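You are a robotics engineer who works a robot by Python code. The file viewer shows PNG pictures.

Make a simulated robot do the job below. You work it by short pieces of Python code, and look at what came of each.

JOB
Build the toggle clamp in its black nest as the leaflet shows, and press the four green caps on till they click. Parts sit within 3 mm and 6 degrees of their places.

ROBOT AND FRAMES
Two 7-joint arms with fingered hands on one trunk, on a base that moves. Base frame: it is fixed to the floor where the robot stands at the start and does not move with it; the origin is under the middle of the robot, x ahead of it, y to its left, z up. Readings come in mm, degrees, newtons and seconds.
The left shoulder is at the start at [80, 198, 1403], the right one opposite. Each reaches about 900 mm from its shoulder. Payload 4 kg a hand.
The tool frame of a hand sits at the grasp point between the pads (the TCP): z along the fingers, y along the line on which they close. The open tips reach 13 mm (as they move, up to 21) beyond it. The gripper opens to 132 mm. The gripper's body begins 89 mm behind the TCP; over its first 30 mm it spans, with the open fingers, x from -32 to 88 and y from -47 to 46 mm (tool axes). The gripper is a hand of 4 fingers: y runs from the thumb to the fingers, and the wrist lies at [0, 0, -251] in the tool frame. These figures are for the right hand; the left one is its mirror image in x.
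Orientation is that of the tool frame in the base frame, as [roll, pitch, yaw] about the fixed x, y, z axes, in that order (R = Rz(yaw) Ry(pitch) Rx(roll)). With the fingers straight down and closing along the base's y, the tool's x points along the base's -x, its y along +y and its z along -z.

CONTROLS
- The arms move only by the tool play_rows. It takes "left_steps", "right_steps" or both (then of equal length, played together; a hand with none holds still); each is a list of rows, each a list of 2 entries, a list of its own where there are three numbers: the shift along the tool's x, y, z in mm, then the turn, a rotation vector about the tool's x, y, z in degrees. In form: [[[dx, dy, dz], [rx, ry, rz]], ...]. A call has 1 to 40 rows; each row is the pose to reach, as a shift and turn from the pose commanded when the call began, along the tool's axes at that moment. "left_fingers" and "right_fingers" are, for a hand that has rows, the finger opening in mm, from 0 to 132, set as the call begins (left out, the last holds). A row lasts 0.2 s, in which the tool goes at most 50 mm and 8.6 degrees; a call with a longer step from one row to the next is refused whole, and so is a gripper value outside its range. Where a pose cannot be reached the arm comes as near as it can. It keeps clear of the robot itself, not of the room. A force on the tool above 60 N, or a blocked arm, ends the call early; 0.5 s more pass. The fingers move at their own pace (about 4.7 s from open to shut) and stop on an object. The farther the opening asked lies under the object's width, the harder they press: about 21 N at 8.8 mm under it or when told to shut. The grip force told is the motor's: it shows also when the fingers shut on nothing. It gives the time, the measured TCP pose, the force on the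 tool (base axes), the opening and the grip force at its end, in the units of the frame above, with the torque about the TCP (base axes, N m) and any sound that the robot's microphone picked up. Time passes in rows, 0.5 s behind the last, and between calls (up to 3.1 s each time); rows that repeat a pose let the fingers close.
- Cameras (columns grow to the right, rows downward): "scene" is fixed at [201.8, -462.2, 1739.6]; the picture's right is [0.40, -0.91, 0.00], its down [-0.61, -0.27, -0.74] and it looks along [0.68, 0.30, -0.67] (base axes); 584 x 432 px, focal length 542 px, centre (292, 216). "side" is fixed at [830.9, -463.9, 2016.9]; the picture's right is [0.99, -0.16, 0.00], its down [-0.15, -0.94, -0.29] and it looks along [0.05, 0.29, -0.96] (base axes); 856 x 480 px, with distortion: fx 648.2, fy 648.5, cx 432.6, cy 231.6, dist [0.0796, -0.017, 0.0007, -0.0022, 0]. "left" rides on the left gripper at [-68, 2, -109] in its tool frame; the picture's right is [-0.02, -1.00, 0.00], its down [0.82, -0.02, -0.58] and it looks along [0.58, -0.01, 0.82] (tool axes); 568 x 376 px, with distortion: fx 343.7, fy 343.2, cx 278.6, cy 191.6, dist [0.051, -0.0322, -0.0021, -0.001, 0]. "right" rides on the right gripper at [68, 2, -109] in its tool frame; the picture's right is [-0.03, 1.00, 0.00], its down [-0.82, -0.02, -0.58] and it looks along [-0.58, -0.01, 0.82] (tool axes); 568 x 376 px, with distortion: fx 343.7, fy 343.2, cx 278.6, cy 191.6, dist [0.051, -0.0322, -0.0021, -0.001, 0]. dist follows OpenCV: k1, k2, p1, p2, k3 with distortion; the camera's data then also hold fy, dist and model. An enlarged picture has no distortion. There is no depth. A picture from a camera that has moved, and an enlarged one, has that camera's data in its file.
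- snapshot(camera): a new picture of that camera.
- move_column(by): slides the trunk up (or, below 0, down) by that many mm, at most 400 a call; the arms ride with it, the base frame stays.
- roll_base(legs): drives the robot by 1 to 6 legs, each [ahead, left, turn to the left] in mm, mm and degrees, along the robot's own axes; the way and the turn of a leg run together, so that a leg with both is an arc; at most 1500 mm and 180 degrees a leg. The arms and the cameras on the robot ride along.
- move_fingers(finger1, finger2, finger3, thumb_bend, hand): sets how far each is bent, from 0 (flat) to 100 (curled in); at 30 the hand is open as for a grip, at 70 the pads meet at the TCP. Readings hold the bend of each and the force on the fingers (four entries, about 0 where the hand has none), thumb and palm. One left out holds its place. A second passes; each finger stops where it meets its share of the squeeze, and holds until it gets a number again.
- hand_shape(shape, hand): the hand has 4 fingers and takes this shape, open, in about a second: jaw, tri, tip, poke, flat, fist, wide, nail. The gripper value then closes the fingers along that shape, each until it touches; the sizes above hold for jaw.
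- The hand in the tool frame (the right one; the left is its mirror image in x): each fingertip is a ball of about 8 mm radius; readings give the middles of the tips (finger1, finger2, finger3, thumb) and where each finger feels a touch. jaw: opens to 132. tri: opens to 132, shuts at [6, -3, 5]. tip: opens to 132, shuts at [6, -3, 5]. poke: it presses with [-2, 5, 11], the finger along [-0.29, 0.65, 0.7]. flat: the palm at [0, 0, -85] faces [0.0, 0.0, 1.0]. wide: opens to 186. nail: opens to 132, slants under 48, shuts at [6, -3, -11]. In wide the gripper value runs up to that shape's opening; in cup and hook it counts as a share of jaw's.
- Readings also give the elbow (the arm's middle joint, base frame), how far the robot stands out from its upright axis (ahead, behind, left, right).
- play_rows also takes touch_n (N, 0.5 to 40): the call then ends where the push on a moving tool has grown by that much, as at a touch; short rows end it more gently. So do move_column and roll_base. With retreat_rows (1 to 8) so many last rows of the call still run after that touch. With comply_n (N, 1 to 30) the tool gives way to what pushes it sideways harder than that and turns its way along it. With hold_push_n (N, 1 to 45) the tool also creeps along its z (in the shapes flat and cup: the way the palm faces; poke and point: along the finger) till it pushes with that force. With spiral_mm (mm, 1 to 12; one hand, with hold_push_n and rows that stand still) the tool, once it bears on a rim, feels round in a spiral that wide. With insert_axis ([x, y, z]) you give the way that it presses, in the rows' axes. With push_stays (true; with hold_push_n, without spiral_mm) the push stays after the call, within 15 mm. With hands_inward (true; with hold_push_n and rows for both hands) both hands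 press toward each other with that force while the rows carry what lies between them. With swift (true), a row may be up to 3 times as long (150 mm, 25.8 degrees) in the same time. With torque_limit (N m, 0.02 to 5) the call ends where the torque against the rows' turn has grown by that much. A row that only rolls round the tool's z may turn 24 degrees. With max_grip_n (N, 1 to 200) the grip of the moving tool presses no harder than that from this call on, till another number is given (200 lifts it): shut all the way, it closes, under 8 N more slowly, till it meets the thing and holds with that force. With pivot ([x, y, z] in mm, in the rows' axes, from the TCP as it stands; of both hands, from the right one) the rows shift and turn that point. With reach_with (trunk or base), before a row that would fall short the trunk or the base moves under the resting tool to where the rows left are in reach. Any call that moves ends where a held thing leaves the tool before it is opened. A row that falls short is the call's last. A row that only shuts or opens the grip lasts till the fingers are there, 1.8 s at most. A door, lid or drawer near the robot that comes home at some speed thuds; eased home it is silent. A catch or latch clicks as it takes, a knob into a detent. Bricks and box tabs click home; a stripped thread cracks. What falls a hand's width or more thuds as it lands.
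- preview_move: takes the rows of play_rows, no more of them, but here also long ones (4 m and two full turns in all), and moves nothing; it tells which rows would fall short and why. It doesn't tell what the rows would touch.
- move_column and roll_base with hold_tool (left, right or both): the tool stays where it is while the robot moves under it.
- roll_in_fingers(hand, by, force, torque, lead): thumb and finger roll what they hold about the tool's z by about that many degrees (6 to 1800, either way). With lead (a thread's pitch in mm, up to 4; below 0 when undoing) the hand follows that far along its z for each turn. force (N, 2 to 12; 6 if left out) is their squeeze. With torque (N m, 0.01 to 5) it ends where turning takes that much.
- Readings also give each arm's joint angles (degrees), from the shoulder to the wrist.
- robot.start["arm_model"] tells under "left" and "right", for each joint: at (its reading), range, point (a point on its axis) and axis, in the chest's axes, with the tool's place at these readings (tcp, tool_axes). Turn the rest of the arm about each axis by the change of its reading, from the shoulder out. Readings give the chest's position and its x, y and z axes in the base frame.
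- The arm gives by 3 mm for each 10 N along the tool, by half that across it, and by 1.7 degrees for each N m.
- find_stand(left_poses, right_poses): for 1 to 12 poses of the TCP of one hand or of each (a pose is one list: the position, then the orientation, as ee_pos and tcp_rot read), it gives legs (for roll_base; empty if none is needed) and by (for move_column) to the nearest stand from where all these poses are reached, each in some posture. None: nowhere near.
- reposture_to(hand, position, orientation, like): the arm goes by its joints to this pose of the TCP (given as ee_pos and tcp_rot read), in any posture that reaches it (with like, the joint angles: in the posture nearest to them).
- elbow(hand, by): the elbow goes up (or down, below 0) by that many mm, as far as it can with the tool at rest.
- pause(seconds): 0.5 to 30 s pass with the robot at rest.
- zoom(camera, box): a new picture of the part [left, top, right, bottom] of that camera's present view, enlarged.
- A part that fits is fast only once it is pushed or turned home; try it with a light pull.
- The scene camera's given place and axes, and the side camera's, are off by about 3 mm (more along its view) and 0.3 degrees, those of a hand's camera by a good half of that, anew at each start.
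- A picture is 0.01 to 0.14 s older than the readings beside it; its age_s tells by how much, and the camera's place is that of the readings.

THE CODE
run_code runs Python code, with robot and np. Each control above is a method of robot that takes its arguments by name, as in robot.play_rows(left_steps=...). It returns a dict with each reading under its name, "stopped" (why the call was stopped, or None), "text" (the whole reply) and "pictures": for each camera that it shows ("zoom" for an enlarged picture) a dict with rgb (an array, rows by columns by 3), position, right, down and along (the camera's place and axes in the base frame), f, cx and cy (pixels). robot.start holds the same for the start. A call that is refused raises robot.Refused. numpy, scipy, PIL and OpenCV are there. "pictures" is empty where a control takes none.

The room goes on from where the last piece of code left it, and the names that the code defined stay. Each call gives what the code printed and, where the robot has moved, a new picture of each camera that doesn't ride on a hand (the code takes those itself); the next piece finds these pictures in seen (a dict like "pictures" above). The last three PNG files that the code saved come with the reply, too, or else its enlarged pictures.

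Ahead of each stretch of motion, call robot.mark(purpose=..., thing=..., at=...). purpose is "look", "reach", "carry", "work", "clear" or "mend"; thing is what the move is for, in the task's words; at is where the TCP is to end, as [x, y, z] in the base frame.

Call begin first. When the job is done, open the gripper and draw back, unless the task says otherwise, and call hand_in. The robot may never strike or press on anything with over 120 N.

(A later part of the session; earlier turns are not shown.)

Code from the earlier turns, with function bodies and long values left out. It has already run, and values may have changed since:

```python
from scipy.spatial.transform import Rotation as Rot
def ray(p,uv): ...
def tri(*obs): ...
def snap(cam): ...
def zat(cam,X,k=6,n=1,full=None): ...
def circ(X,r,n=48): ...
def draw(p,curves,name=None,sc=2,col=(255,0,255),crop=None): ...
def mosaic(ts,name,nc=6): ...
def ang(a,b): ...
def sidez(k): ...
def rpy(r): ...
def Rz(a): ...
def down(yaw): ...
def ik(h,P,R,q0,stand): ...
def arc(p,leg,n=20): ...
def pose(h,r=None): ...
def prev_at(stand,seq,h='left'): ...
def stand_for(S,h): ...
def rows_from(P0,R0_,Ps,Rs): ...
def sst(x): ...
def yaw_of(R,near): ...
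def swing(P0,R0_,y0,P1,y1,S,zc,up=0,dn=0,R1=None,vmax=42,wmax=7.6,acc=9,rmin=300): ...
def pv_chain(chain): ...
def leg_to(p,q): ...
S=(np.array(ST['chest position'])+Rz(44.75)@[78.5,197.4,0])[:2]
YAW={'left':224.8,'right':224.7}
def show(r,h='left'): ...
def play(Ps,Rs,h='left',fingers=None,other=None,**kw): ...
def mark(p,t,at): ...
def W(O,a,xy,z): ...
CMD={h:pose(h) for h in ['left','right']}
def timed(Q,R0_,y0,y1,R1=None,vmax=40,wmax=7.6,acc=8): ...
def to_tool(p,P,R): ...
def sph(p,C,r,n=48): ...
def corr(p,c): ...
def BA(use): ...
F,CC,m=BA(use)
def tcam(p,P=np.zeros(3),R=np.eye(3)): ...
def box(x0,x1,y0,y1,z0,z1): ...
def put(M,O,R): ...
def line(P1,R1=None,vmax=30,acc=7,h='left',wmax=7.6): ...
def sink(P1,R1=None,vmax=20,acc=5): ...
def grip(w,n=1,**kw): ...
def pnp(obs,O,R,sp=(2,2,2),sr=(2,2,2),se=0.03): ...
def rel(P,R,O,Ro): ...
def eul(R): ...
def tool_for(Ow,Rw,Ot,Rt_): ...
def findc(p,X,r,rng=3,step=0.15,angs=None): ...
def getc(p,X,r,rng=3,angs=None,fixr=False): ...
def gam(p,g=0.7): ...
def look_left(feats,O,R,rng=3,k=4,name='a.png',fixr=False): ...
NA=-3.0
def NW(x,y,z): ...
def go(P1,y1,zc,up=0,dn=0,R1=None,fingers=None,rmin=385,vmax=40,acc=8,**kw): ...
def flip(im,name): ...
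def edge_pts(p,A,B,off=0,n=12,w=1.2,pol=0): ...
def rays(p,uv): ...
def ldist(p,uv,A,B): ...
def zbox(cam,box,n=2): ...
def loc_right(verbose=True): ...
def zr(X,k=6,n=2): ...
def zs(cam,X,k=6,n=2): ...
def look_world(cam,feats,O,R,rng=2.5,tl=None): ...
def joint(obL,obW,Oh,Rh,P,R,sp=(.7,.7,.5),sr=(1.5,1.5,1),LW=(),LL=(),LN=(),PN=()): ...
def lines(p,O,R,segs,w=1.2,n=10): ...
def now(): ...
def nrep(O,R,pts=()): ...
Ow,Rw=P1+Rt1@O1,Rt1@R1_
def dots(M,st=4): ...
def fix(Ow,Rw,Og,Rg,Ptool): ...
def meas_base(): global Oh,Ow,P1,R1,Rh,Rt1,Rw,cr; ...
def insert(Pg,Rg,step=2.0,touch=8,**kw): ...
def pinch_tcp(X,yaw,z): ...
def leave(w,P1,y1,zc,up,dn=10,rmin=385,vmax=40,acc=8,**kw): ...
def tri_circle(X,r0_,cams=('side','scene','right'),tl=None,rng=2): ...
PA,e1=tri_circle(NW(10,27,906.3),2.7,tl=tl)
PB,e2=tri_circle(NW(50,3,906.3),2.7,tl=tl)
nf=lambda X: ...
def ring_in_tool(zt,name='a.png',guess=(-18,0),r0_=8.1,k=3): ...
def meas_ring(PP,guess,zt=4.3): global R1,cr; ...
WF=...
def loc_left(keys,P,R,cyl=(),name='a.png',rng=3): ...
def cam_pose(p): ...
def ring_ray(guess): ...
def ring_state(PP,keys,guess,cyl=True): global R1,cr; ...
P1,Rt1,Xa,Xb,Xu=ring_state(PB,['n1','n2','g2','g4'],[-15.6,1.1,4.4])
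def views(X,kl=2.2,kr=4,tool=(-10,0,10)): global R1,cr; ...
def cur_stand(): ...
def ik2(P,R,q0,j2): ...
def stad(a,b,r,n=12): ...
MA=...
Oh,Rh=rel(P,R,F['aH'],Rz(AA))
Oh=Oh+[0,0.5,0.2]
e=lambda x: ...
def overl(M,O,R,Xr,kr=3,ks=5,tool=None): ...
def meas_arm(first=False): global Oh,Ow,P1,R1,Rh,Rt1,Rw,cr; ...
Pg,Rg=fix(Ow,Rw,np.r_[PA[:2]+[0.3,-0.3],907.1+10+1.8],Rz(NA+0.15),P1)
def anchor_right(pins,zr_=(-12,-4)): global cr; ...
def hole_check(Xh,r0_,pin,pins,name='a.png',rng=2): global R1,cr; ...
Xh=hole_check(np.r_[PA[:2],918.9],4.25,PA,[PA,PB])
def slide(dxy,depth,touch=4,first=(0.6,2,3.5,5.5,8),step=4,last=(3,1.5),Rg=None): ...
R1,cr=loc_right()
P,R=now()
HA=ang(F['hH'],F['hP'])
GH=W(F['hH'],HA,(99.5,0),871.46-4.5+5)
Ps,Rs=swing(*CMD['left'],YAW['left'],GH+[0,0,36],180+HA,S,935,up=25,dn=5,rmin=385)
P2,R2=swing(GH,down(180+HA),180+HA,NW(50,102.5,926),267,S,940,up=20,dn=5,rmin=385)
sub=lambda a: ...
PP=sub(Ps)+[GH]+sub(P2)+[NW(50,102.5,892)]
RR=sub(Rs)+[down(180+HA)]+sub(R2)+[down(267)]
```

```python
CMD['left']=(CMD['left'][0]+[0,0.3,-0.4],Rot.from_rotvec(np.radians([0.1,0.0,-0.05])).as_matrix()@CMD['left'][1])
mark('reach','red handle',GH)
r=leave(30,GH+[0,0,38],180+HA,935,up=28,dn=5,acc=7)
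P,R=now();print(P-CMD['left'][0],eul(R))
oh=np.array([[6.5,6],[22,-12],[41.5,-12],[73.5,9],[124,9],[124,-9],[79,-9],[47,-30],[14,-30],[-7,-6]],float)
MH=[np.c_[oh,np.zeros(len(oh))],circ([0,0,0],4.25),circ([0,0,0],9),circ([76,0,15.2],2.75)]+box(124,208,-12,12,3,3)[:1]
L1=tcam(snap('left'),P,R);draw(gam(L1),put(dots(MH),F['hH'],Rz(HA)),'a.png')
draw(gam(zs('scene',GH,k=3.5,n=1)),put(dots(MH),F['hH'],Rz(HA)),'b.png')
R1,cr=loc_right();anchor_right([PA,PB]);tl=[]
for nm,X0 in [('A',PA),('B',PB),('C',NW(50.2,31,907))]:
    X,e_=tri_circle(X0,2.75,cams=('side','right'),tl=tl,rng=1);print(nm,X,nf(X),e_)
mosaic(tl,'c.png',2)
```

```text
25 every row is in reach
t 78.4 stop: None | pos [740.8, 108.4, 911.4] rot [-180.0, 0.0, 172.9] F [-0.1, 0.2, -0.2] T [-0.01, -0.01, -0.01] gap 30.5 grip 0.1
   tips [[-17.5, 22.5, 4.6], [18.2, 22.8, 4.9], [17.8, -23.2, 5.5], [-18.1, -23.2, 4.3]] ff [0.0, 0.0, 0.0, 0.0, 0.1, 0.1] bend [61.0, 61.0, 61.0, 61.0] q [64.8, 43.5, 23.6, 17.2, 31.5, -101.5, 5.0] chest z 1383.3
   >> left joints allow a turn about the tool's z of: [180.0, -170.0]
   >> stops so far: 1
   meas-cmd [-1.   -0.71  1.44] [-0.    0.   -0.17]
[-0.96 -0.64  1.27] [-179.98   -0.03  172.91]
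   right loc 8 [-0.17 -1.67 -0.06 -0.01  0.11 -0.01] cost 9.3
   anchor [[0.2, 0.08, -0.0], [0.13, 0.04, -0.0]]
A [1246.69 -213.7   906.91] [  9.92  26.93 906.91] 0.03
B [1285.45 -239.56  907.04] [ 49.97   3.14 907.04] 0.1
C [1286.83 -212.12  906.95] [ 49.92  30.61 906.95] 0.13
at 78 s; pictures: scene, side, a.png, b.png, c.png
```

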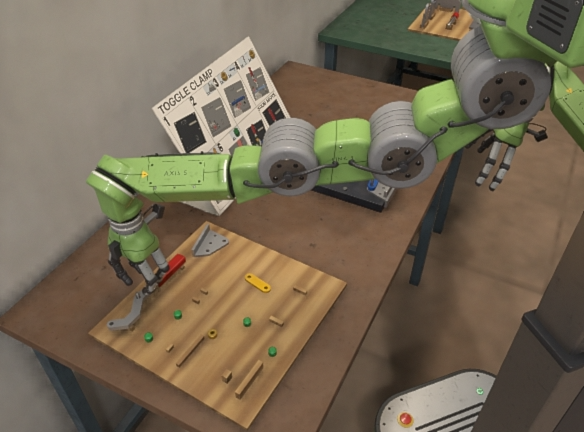

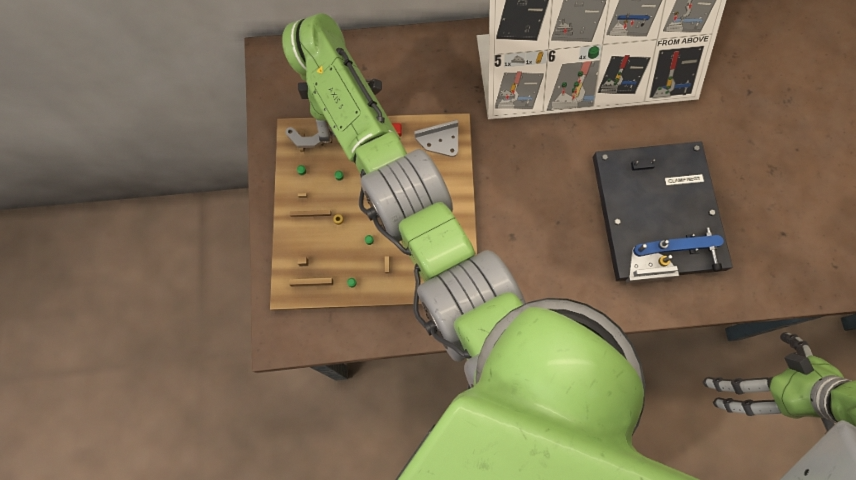

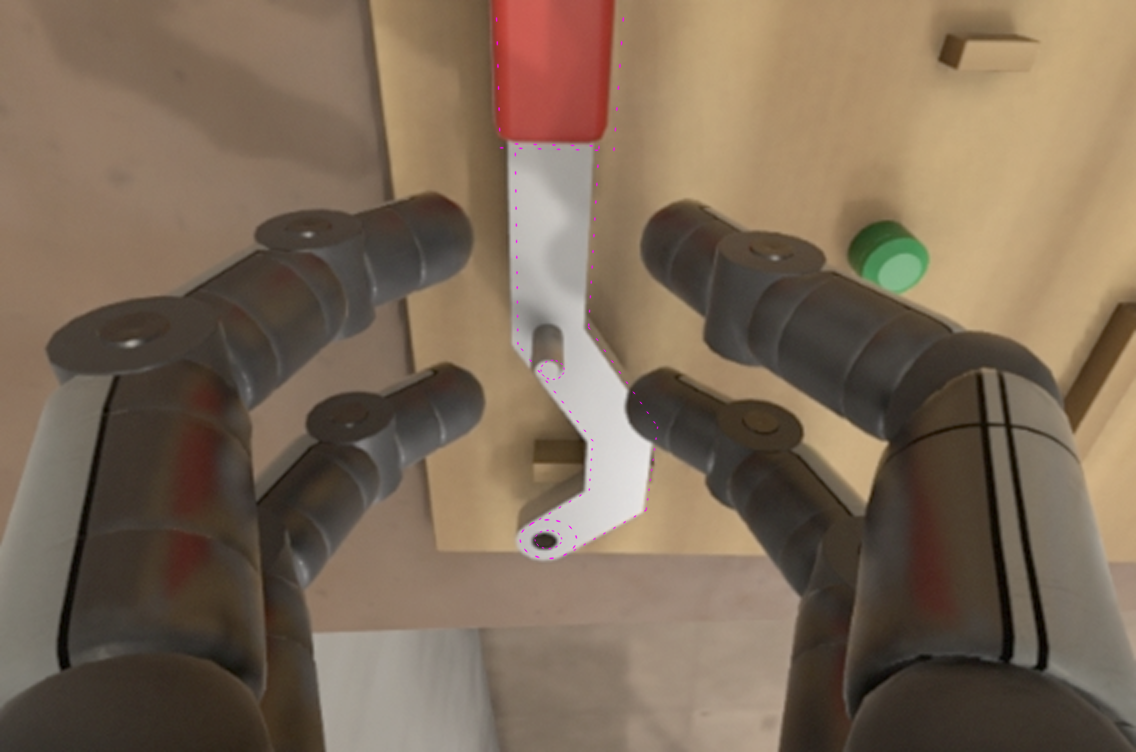

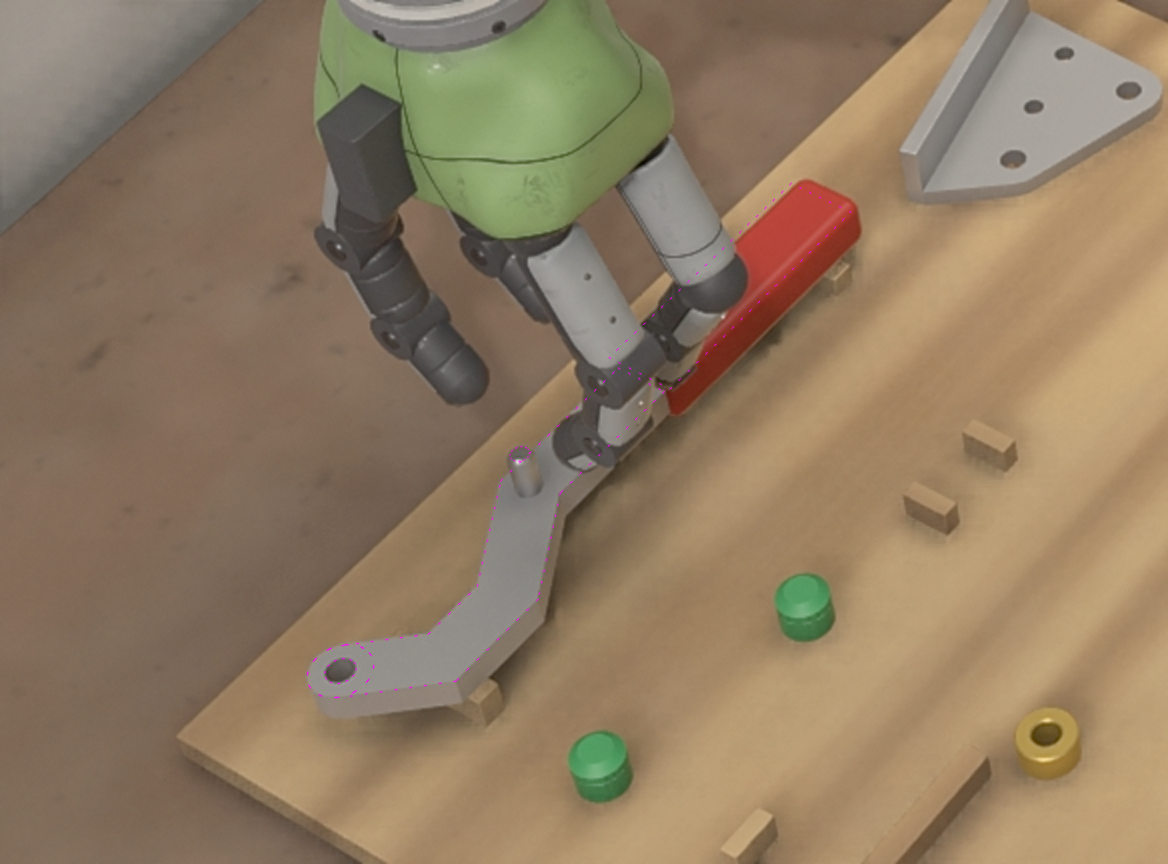

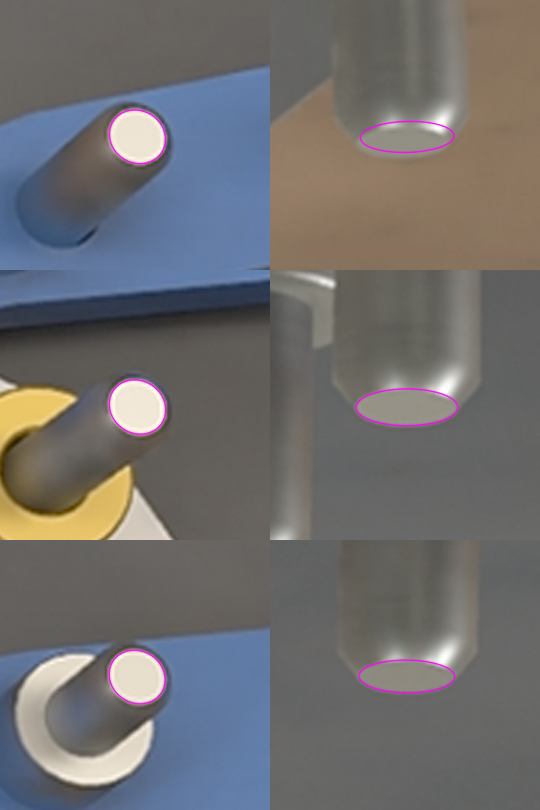

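```python
PA=np.array([1246.75,-213.68,907.05]);PB=np.array([1285.45,-239.56,907.05]);PC=np.array([1286.86,-212.1,907.05]);WF.update(A=(PA,2.75),B=(PB,2.75),C=(PC,2.75))
r=play(*sink(GH+[0.9,1.1,-0.8],down(180+HA+0.1),vmax=10,acc=4))
P,R=now();print(P-GH,eul(R))
FH={'H':([0,0,0],4.25),'P':([76,0,15.3],2.75)}
Oh,Rh=rel(P,R,F['hH'],Rz(HA));ob=look_left(FH,Oh,Rh,rng=2,name='b.png');Oh,Rh=pnp(ob,Oh,Rh,sp=(1,1,.5),sr=(.1,.1,.2),se=.1);print('tcp in handle frame',-Rh.T@Oh)
draw(gam(tcam(snap('left'))),put(dots(MH),Oh,Rh),'a.png')
```

```text
t 80.0 stop: None | pos [742.8, 110.1, 870.5] rot [-179.9, 0.1, 173.0] F [-0.5, -0.4, -0.3] T [-0.01, 0.03, 0.0] gap 30.5 grip 0.1
   tips [[-17.5, 22.5, 4.6], [18.2, 22.8, 4.9], [17.8, -23.2, 5.5], [-18.1, -23.2, 4.3]] ff [0.0, 0.0, 0.1, 0.0, 0.0, 0.0] bend [61.0, 61.0, 61.0, 61.0] q [64.6, 54.3, 6.0, 15.5, 26.7, -90.5, 0.5] chest z 1383.3
   >> left joints allow a turn about the tool's z of: [170.0, -170.0]
   >> stops so far: 1
   meas-cmd [ 0.1  -0.11 -0.66] [-0.11 -0.09 -0.17]
[ 1.16  0.78 -1.42] [-179.89    0.14  172.98]
    H d [-1.38 -1.55  0.  ] r 4.34 e 0.146
    P d [ 2.36 -0.43  0.  ] r 2.71 e 0.007
   pnp change [-3.95 -0.21 -2.07  0.03  0.52 -0.62] cost 49.4
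tcp in handle frame [96.63  1.17 -3.04]
at 80 s; pictures: scene, side, b.png, a.png
```

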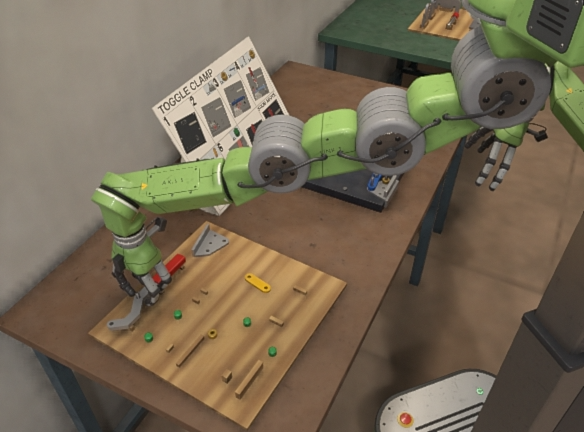

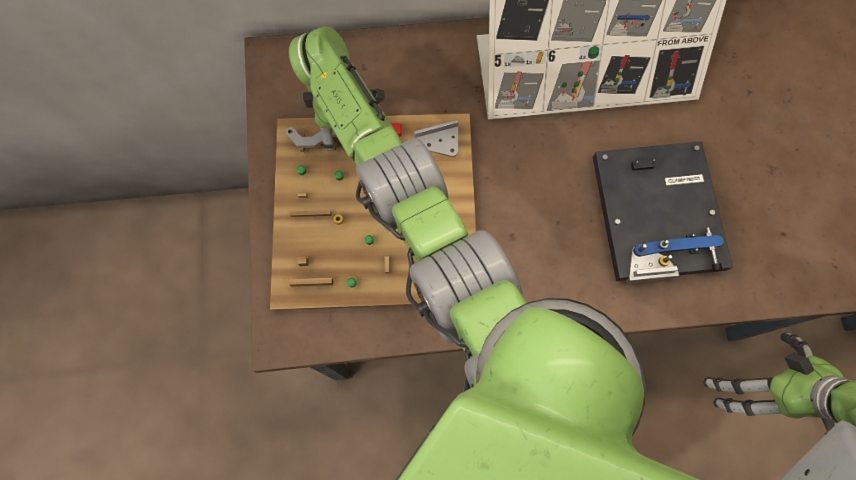

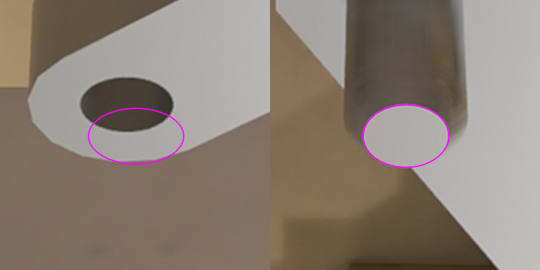

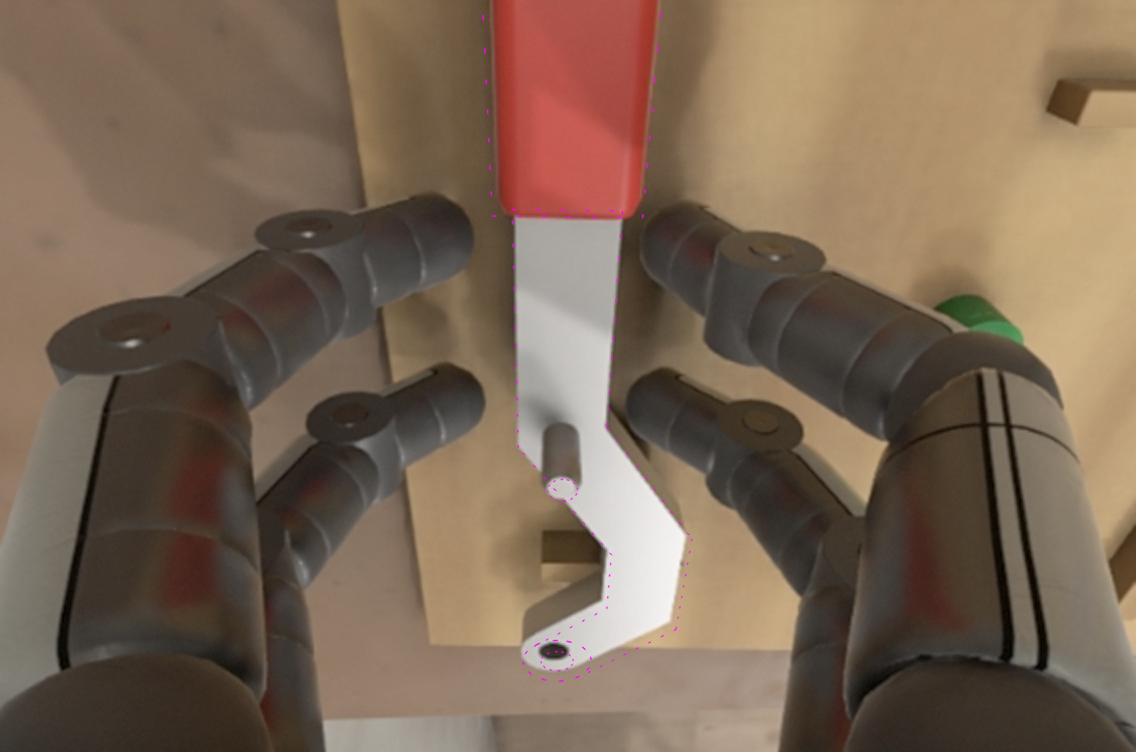

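```python
Oh,Rh=rel(P,R,F['hH'],Rz(HA));ob=look_left(FH,Oh,Rh,rng=6,name='b.png');Oh,Rh=pnp(ob,Oh,Rh,sp=(1,1,1),sr=(.1,.15,.2),se=.1);print('tcp in handle frame',-Rh.T@Oh,eul(Rh))
draw(gam(tcam(snap('left'))),put(dots(MH),Oh,Rh),'a.png')
Pv,Rv=tool_for(F['hH'],Rz(HA),Oh,Rh);pc=zs('scene',GH,n=2)
draw(gam(pc),dots([sph(pc,Pv+Rv@[x,y*22.9,5],8) for x in(-18,18) for y in(-1,1)]),'c.png')
```

```text
H d [ 3.44 -0.6   0.  ] r 4.16 e 0.019
    P d [ 2.36 -0.43  0.  ] r 2.71 e 0.015
   pnp change [-0.87 -0.44  1.55  0.   -0.07 -0.11] cost 2.0
tcp in handle frame [99.68  1.36  0.63] [-179.89   -0.07  179.8 ]
at 80 s; pictures: b.png, a.png, c.png
```

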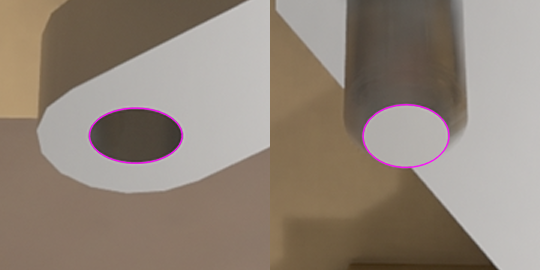

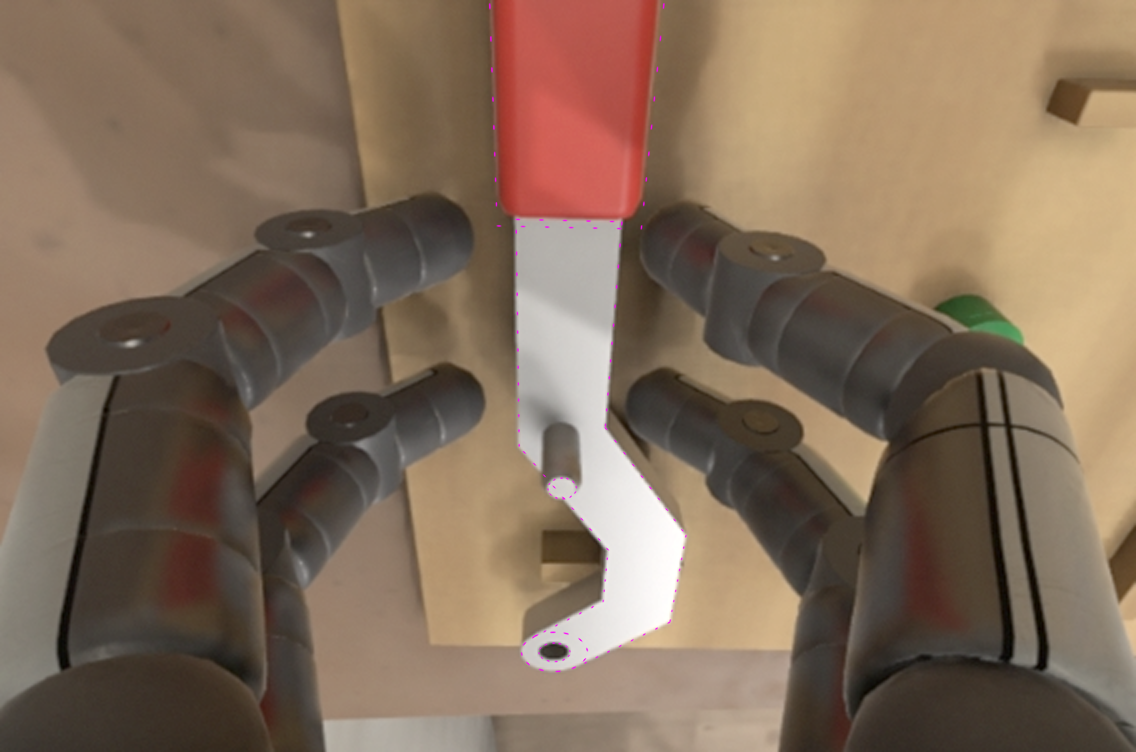

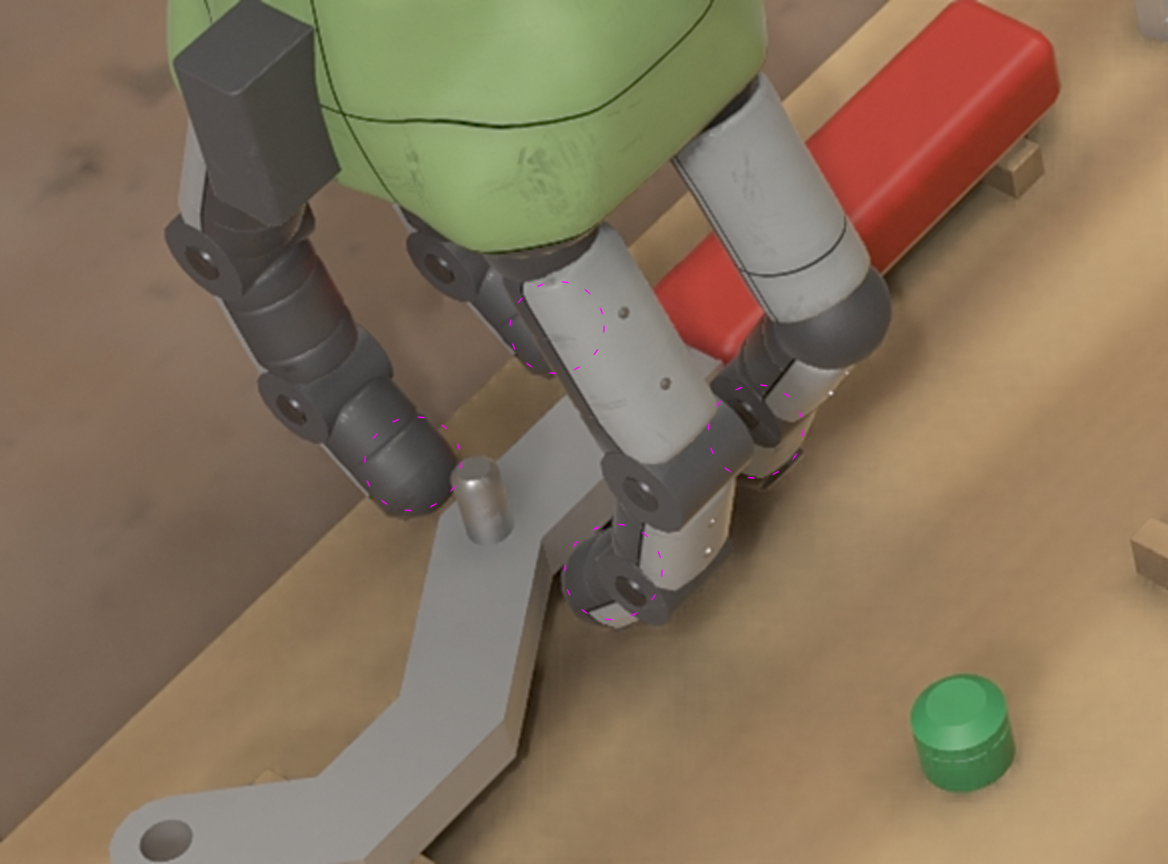

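```python
Pc,Rc=CMD['left'];G=Pc+Rc@[-0.2,-1.7,0]
r=play([G]*3,[Rc]*3,fingers=0)
mark('carry','red handle',NW(50,102.7,892))
r=play(*line(CMD['left'][0]+[0,0,20],vmax=8,acc=3))
Oh=Oh+[0,2,0];ob=look_left(FH,Oh,Rh,rng=5,name='b.png');Oh,Rh=pnp(ob,Oh,Rh,sp=(.5,1,.5),sr=(1,1,1),se=.1);print('tcp in handle frame',-Rh.T@Oh,eul(Rh))
draw(gam(tcam(snap('left'))),put(dots(MH),Oh,Rh),'a.png');P,R=now();draw(gam(zs('scene',P,k=3.8,n=1)),put(dots(MH),P+R@Oh,R@Rh),'c.png')
```

```text
t 81.1 stop: None | pos [741.9, 108.3, 871.4] rot [-180.0, 0.0, 173.0] F [-0.4, -0.8, 0.5] T [-0.01, 0.02, 0.05] gap 15.5 grip 13.8
   tips [[-18.3, 17.6, 4.8], [18.0, 17.0, 4.7], [18.1, -15.3, 5.1], [-17.7, -16.4, 5.2]] ff [0.7, 0.4, 1.4, 0.1, 0.3, 0.0] bend [64.0, 64.0, 66.0, 66.0] q [64.6, 52.5, 8.3, 15.7, 27.1, -91.2, 0.7] chest z 1383.3
   >> left_mean force: [0.14, -0.35, -0.05]
   >> left_touch: [[-19.4, 9.5, 5.3], [18.6, 10.3, 5.5], [20.6, -8.9, 5.2], -]
   >> right_mean force: [0.2, -0.06, -0.06]
   >> left joints allow a turn about the tool's z of: [170.0, -170.0]
   >> stops so far: 1
   meas-cmd [-0.79 -0.2   0.24] [-0.    0.   -0.17]
t 82.6 stop: None | pos [743.7, 108.7, 891.7] rot [-179.9, -0.1, 173.0] F [-0.8, 0.6, -3.5] T [-0.03, 0.08, -0.02] gap 13.9 grip 20.8
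   tips [[-17.8, 15.5, 4.6], [17.8, 15.0, 4.2], [17.7, -12.7, 3.9], [-18.7, -13.2, 5.3]] ff [17.6, 18.6, 17.5, 0.0, 18.8, 0.0] bend [66.0, 66.0, 67.0, 66.0] q [64.5, 45.6, 19.2, 16.4, 29.5, -97.4, 3.4] chest z 1383.3
   >> left_touch: [[-19.7, 9.5, 5.0], [18.4, 9.4, 4.1], [18.9, -8.3, 3.6], [-17.4, -8.4, 5.1]]
   >> left joints allow a turn about the tool's z of: [170.0, -170.0]
   >> stops so far: 1
   meas-cmd [1.01 0.2  0.54] [-0.09  0.11 -0.17]
    H d [-4.9  -0.24  0.  ] r 4.41 e 0.037
    P d [-1.21  0.1   0.  ] r 2.83 e 0.023
   pnp change [ 0.48  0.17 -0.53  0.08  1.33 -0.22] cost 2.0
tcp in handle frame [100.17  -0.81   0.12] [-179.96   -1.4   179.58]
at 83 s; pictures: scene, side, b.png, a.png, c.png
```

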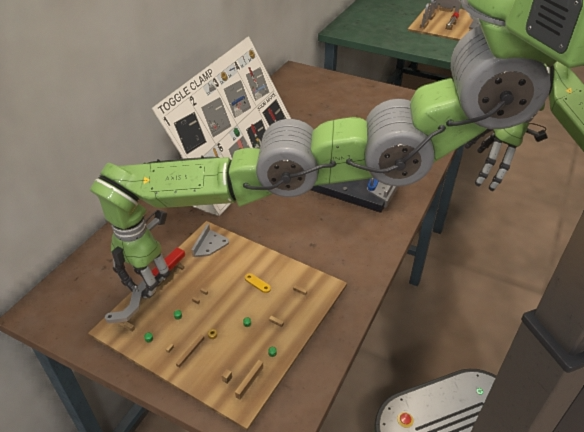

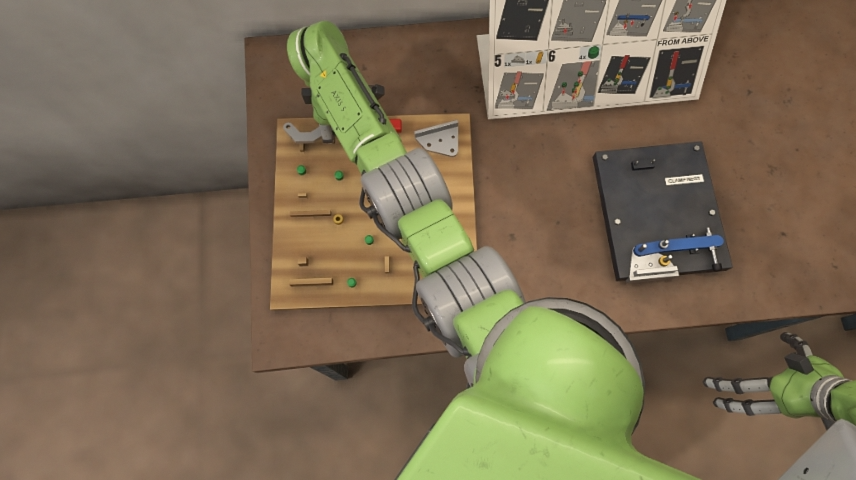

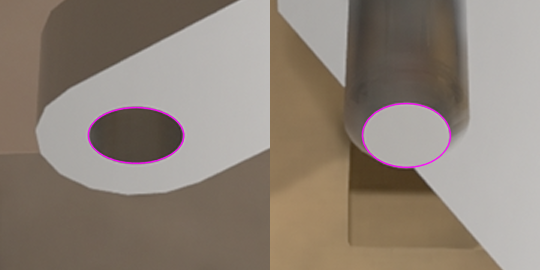

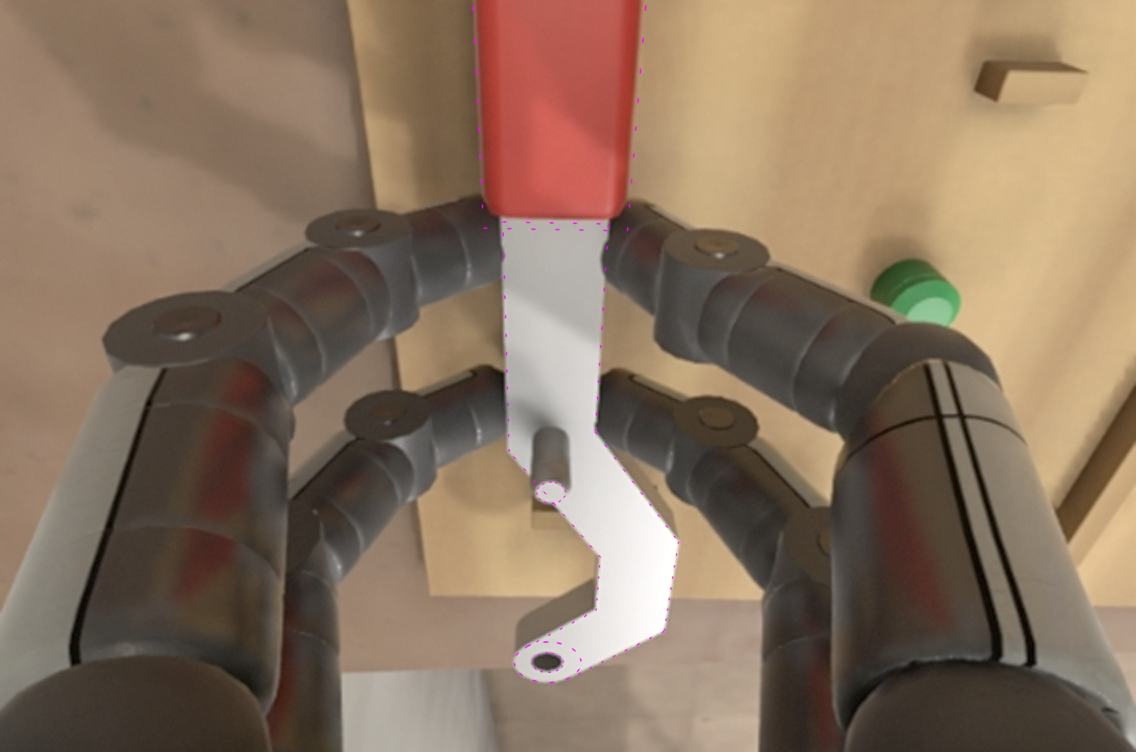

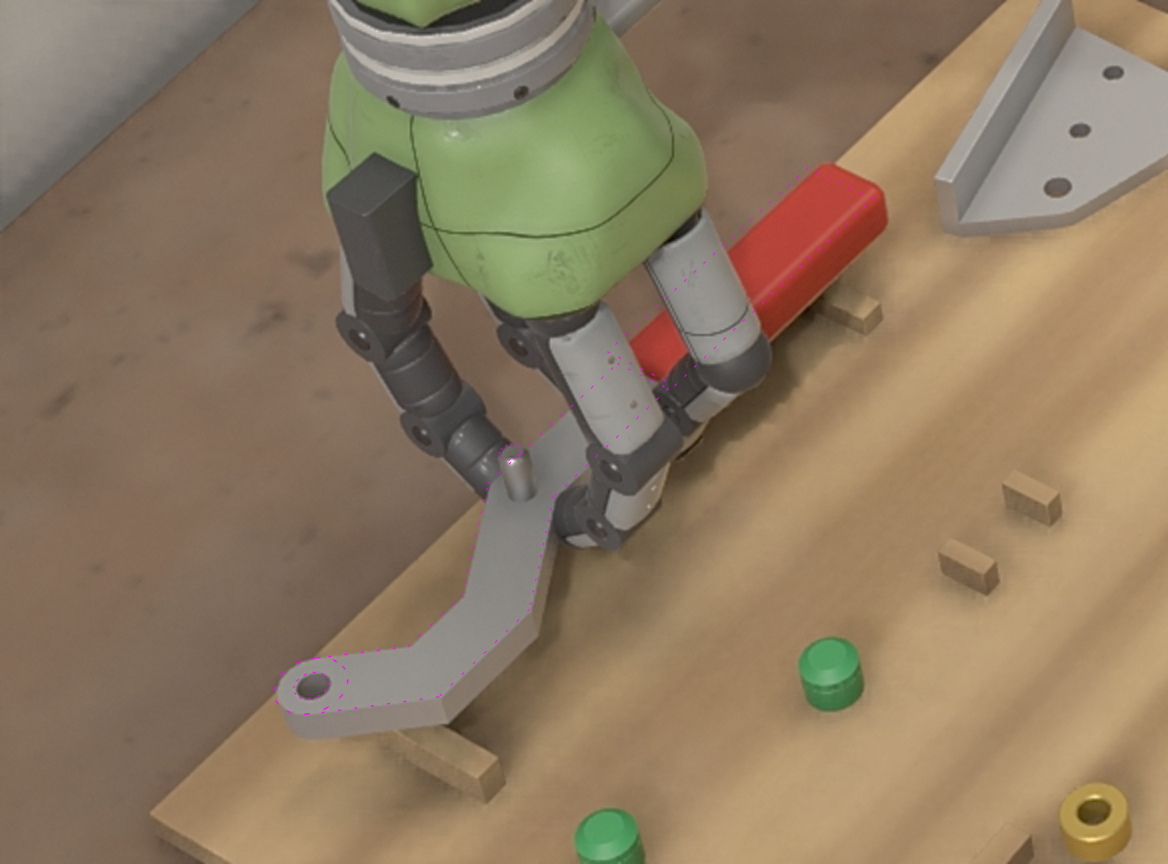

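```python
CMD['left']=(CMD['left'][0],Rot.from_rotvec(np.radians([-0.05,0.0,-0.1])).as_matrix()@CMD['left'][1])
G,Rg=tool_for(np.r_[PB[:2],907.05+10+8],Rz(NA+90),Oh,Rh);G=G+[0.3,0,0.5];print(G,eul(Rg))
r=go(G,267.4,933,R1=Rg,acc=6)
R1,cr=loc_right();P,R=now();P=P+[-.5,0,0]
ob=look_left(FH,Oh,Rh,rng=5,name=None);Oh,Rh=pnp(ob,Oh,Rh,sp=(.3,.3,.3),sr=(1,1,1),se=.1)
draw(gam(tcam(snap('left'))),put(dots(MH),Oh,Rh),'a.png');overl(MH,P+R@Oh,R@Rh,NW(50,70,910),kr=3,ks=5)
```

```text
[1291.8  -139.57  925.67] [-179.97    1.4   -93.42]
22 every row is in reach
t 88.1 stop: None | pos [1292.5, -139.6, 923.7] rot [180.0, 1.3, -93.1] F [0.9, 0.7, -1.4] T [-0.08, -0.02, -0.01] gap 14.4 grip 21.2
   tips [[-17.8, 15.5, 4.6], [17.8, 15.0, 4.2], [17.7, -12.7, 3.9], [-18.4, -14.0, 4.2]] ff [18.8, 18.6, 17.4, 0.1, 20.6, 0.1] bend [66.0, 66.0, 67.0, 66.0] q [-4.8, -4.5, 80.0, 14.7, 33.7, -108.5, 171.6] chest z 1385.4
   >> left_touch: [[-18.7, 10.0, 4.8], [17.7, 10.1, 4.4], [18.9, -8.1, 3.4], [-17.7, -8.0, 4.4]]
   >> left joints allow a turn about the tool's z of: [360.0, 0.0]
   >> stops so far: 1
   meas-cmd [ 0.7  -0.03 -1.97] [-0.1   0.03  0.32]
   right loc 6 [-0.31 -0.95 -1.59  0.02  0.14 -0.05] cost 17.1
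    H d [ 0.3  -0.37  0.  ] r 4.24 e 0.021
    P d [-0.15 -0.01  0.  ] r 2.74 e 0.015
   pnp change [ 0.09  0.04 -0.08  0.17 -0.19 -0.24] cost 0.2
at 88 s; pictures: scene, side, a.png, b.png, c.png
```

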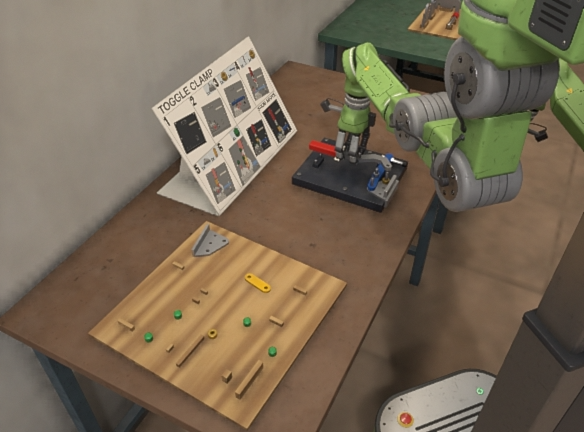

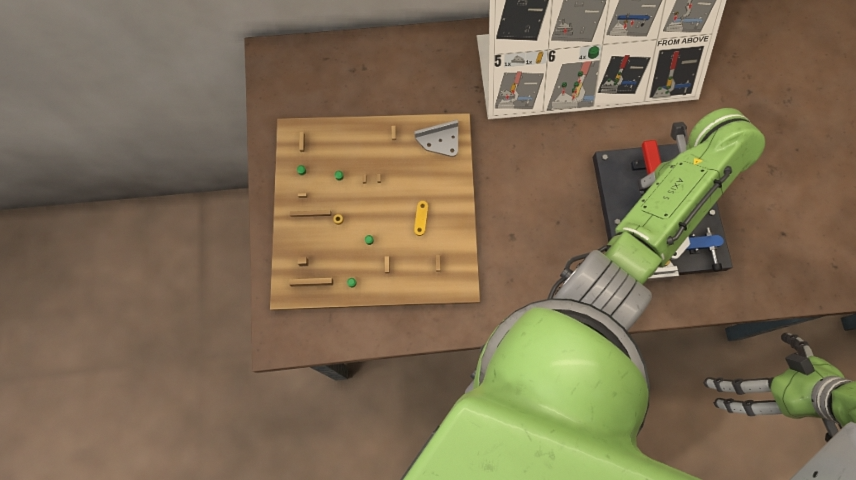

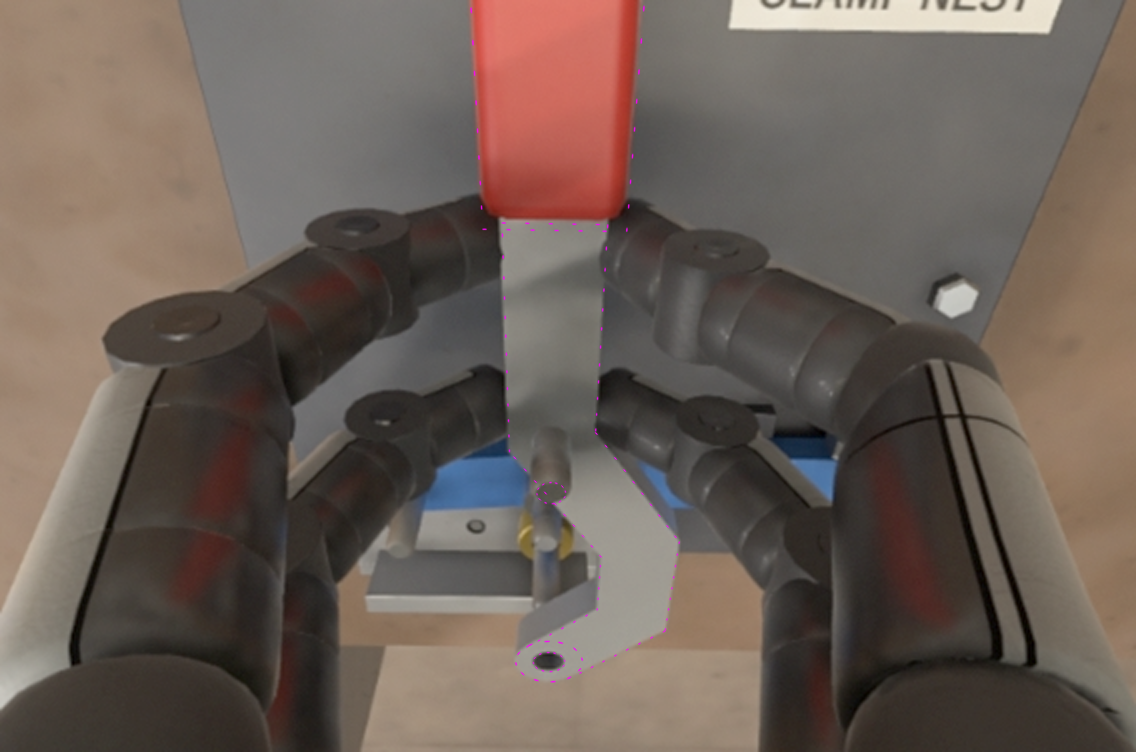

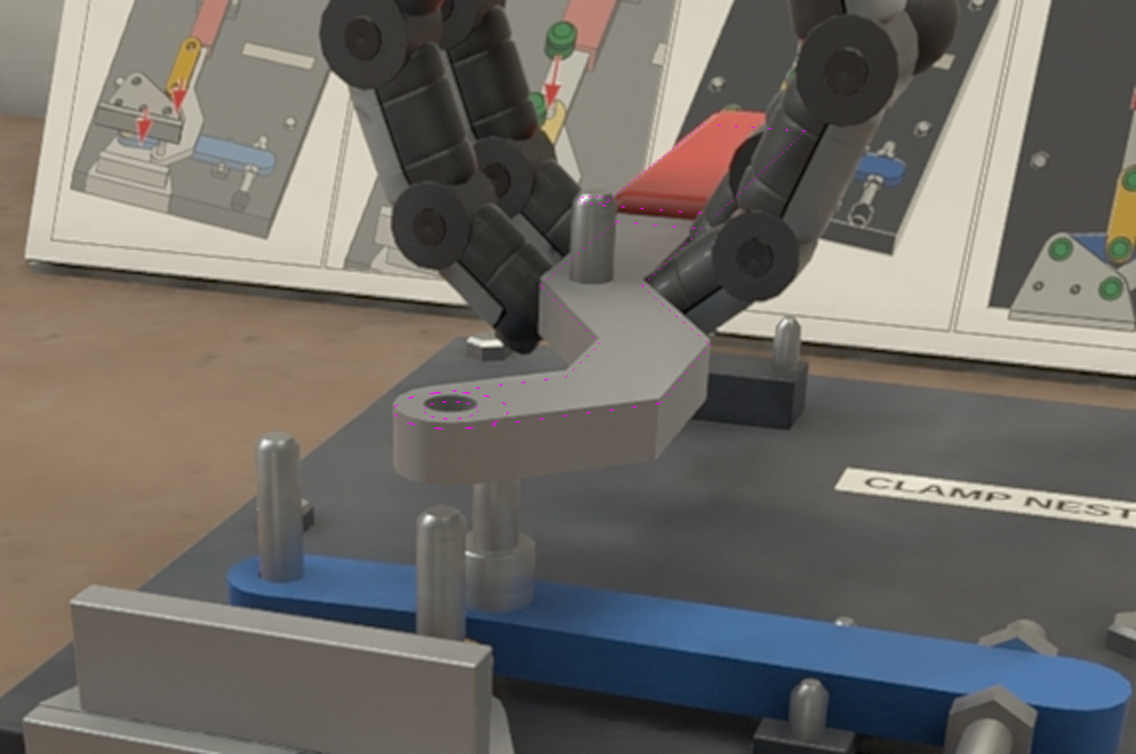

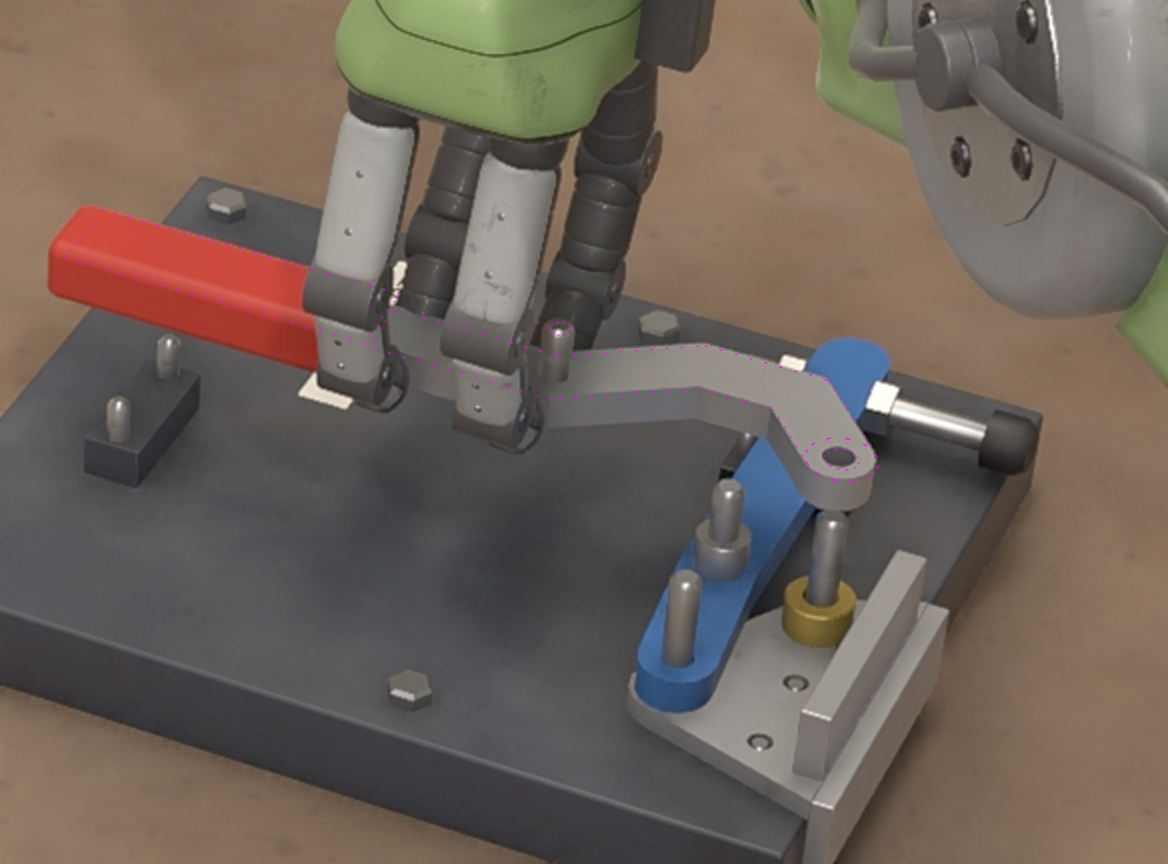

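```python
def anchor2(pins):
    """sideways from the outlines, up/down from the tops"""
    global cr
    anchor_right(pins);d=[]
    for X in pins:
        p=zr(X);Xc,r_,e_,uv=getc(p,X,2.75,rng=1.5,fixr=True);c,dd=ray(p,uv);v=X-c;d.append((v-dd*(v@dd))[2])
    print('   anchor z',np.round(d,2));cr=cr.copy();cr[2]+=np.median(d)
def meas_han(pins):
    global R1,cr,Ow,Rw,P1,Rt1,Oh,Rh
    R1,cr=loc_right();anchor2(pins);P,R=now();P=P+[-.5,0,0];tl=[]
    obL=look_left(FH,Oh,Rh,rng=2,name=None)
    obW=look_world('scene',{'H':FH['H']},P+R@Oh,R@Rh,rng=2.5,tl=tl);obW.update(look_world('right',{'H':FH['H']},P+R@Oh,R@Rh,rng=3,tl=tl))
    O1,R1_,P1,Rt1=joint(obL,obW,Oh,Rh,P,R,sp=(.5,.5,.5),sr=(1.5,.5,.5));Ow,Rw=P1+Rt1@O1,Rt1@R1_
    pl=tcam(zat('left',[30,-5,0],k=1.8,full=tcam(snap('left')),n=2))
    LL=lines(pl,O1,R1_,[([88,9,0],[108,9,0]),([88,-9,0],[108,-9,0]),([18,-30,0],[43,-30,0]),([26,-12,0],[38,-12,0])],w=.9,n=5)
    pr=zr(Ow+Rw@[40,-15,0],k=5)
    LW=lines(pr,Ow,Rw,[([76,0,2],[76,0,12],4),([18,-30,0],[43,-30,0]),([18,-30,-10],[43,-30,-10])],w=.8,n=6)
    Oh,Rh,P1,Rt1=joint(obL,obW,Oh,Rh,P,R,sp=(.5,.5,.5),sr=(1.5,.5,.5),LL=LL,LW=LW);Ow,Rw=P1+Rt1@Oh,Rt1@Rh
    nrep(Ow,Rw,[[0,0,-10],[190,0,-10]]);print('   hole bottom - pin',Ow+Rw@[0,0,-10]-PB,'tri',tri(*[o[:2] for o in obW.values()])[0]-PB,'tcp',P1,'cmd',CMD['left'][0]);mosaic(tl,'a.png',2)
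    overl(MH,Ow,Rw,NW(50,70,910),kr=3,ks=5)
meas_han([PA,PB])
```

```text
right loc 6 [-0.33 -0.95 -1.59  0.02  0.14 -0.05] cost 17.1
   anchor [[0.17, 0.07, -0.0], [0.06, 0.02, -0.0]]
   anchor z [0.12 0.21]
    H d [-0.    0.01  0.  ] r 4.26 e 0.016
    P d [-0.03  0.01  0.  ] r 2.74 e 0.018
    scene H d [ 0.99 -0.82  0.  ] e 0.124
    right H d [3.6  1.33 0.  ] e 0.048
   joint: part [-0.34  0.02 -0.38 -0.   -0.09 -0.  ] tool [-0.18  0.35  0.67 -0.05  0.   -0.02] cost 1.8
   joint: part [-0.51  0.1  -0.56 -0.26 -0.12 -0.04] tool [ 0.04  0.18  0.48 -0.07  0.02 -0.13] cost 6.2
   nest frame: origin [ 51.12   4.14 924.47] rot [ 0.18 -0.17 90.39] [[51.09, 4.17, 914.47], [49.8, 194.16, 915.03]]
   hole bottom - pin [1.16 0.97 7.42] tri [ 1.14  0.94 17.44] tcp [1292.13 -139.01  924.24] cmd [1291.8  -139.57  925.67]
at 88 s; pictures: a.png, b.png, c.png
```

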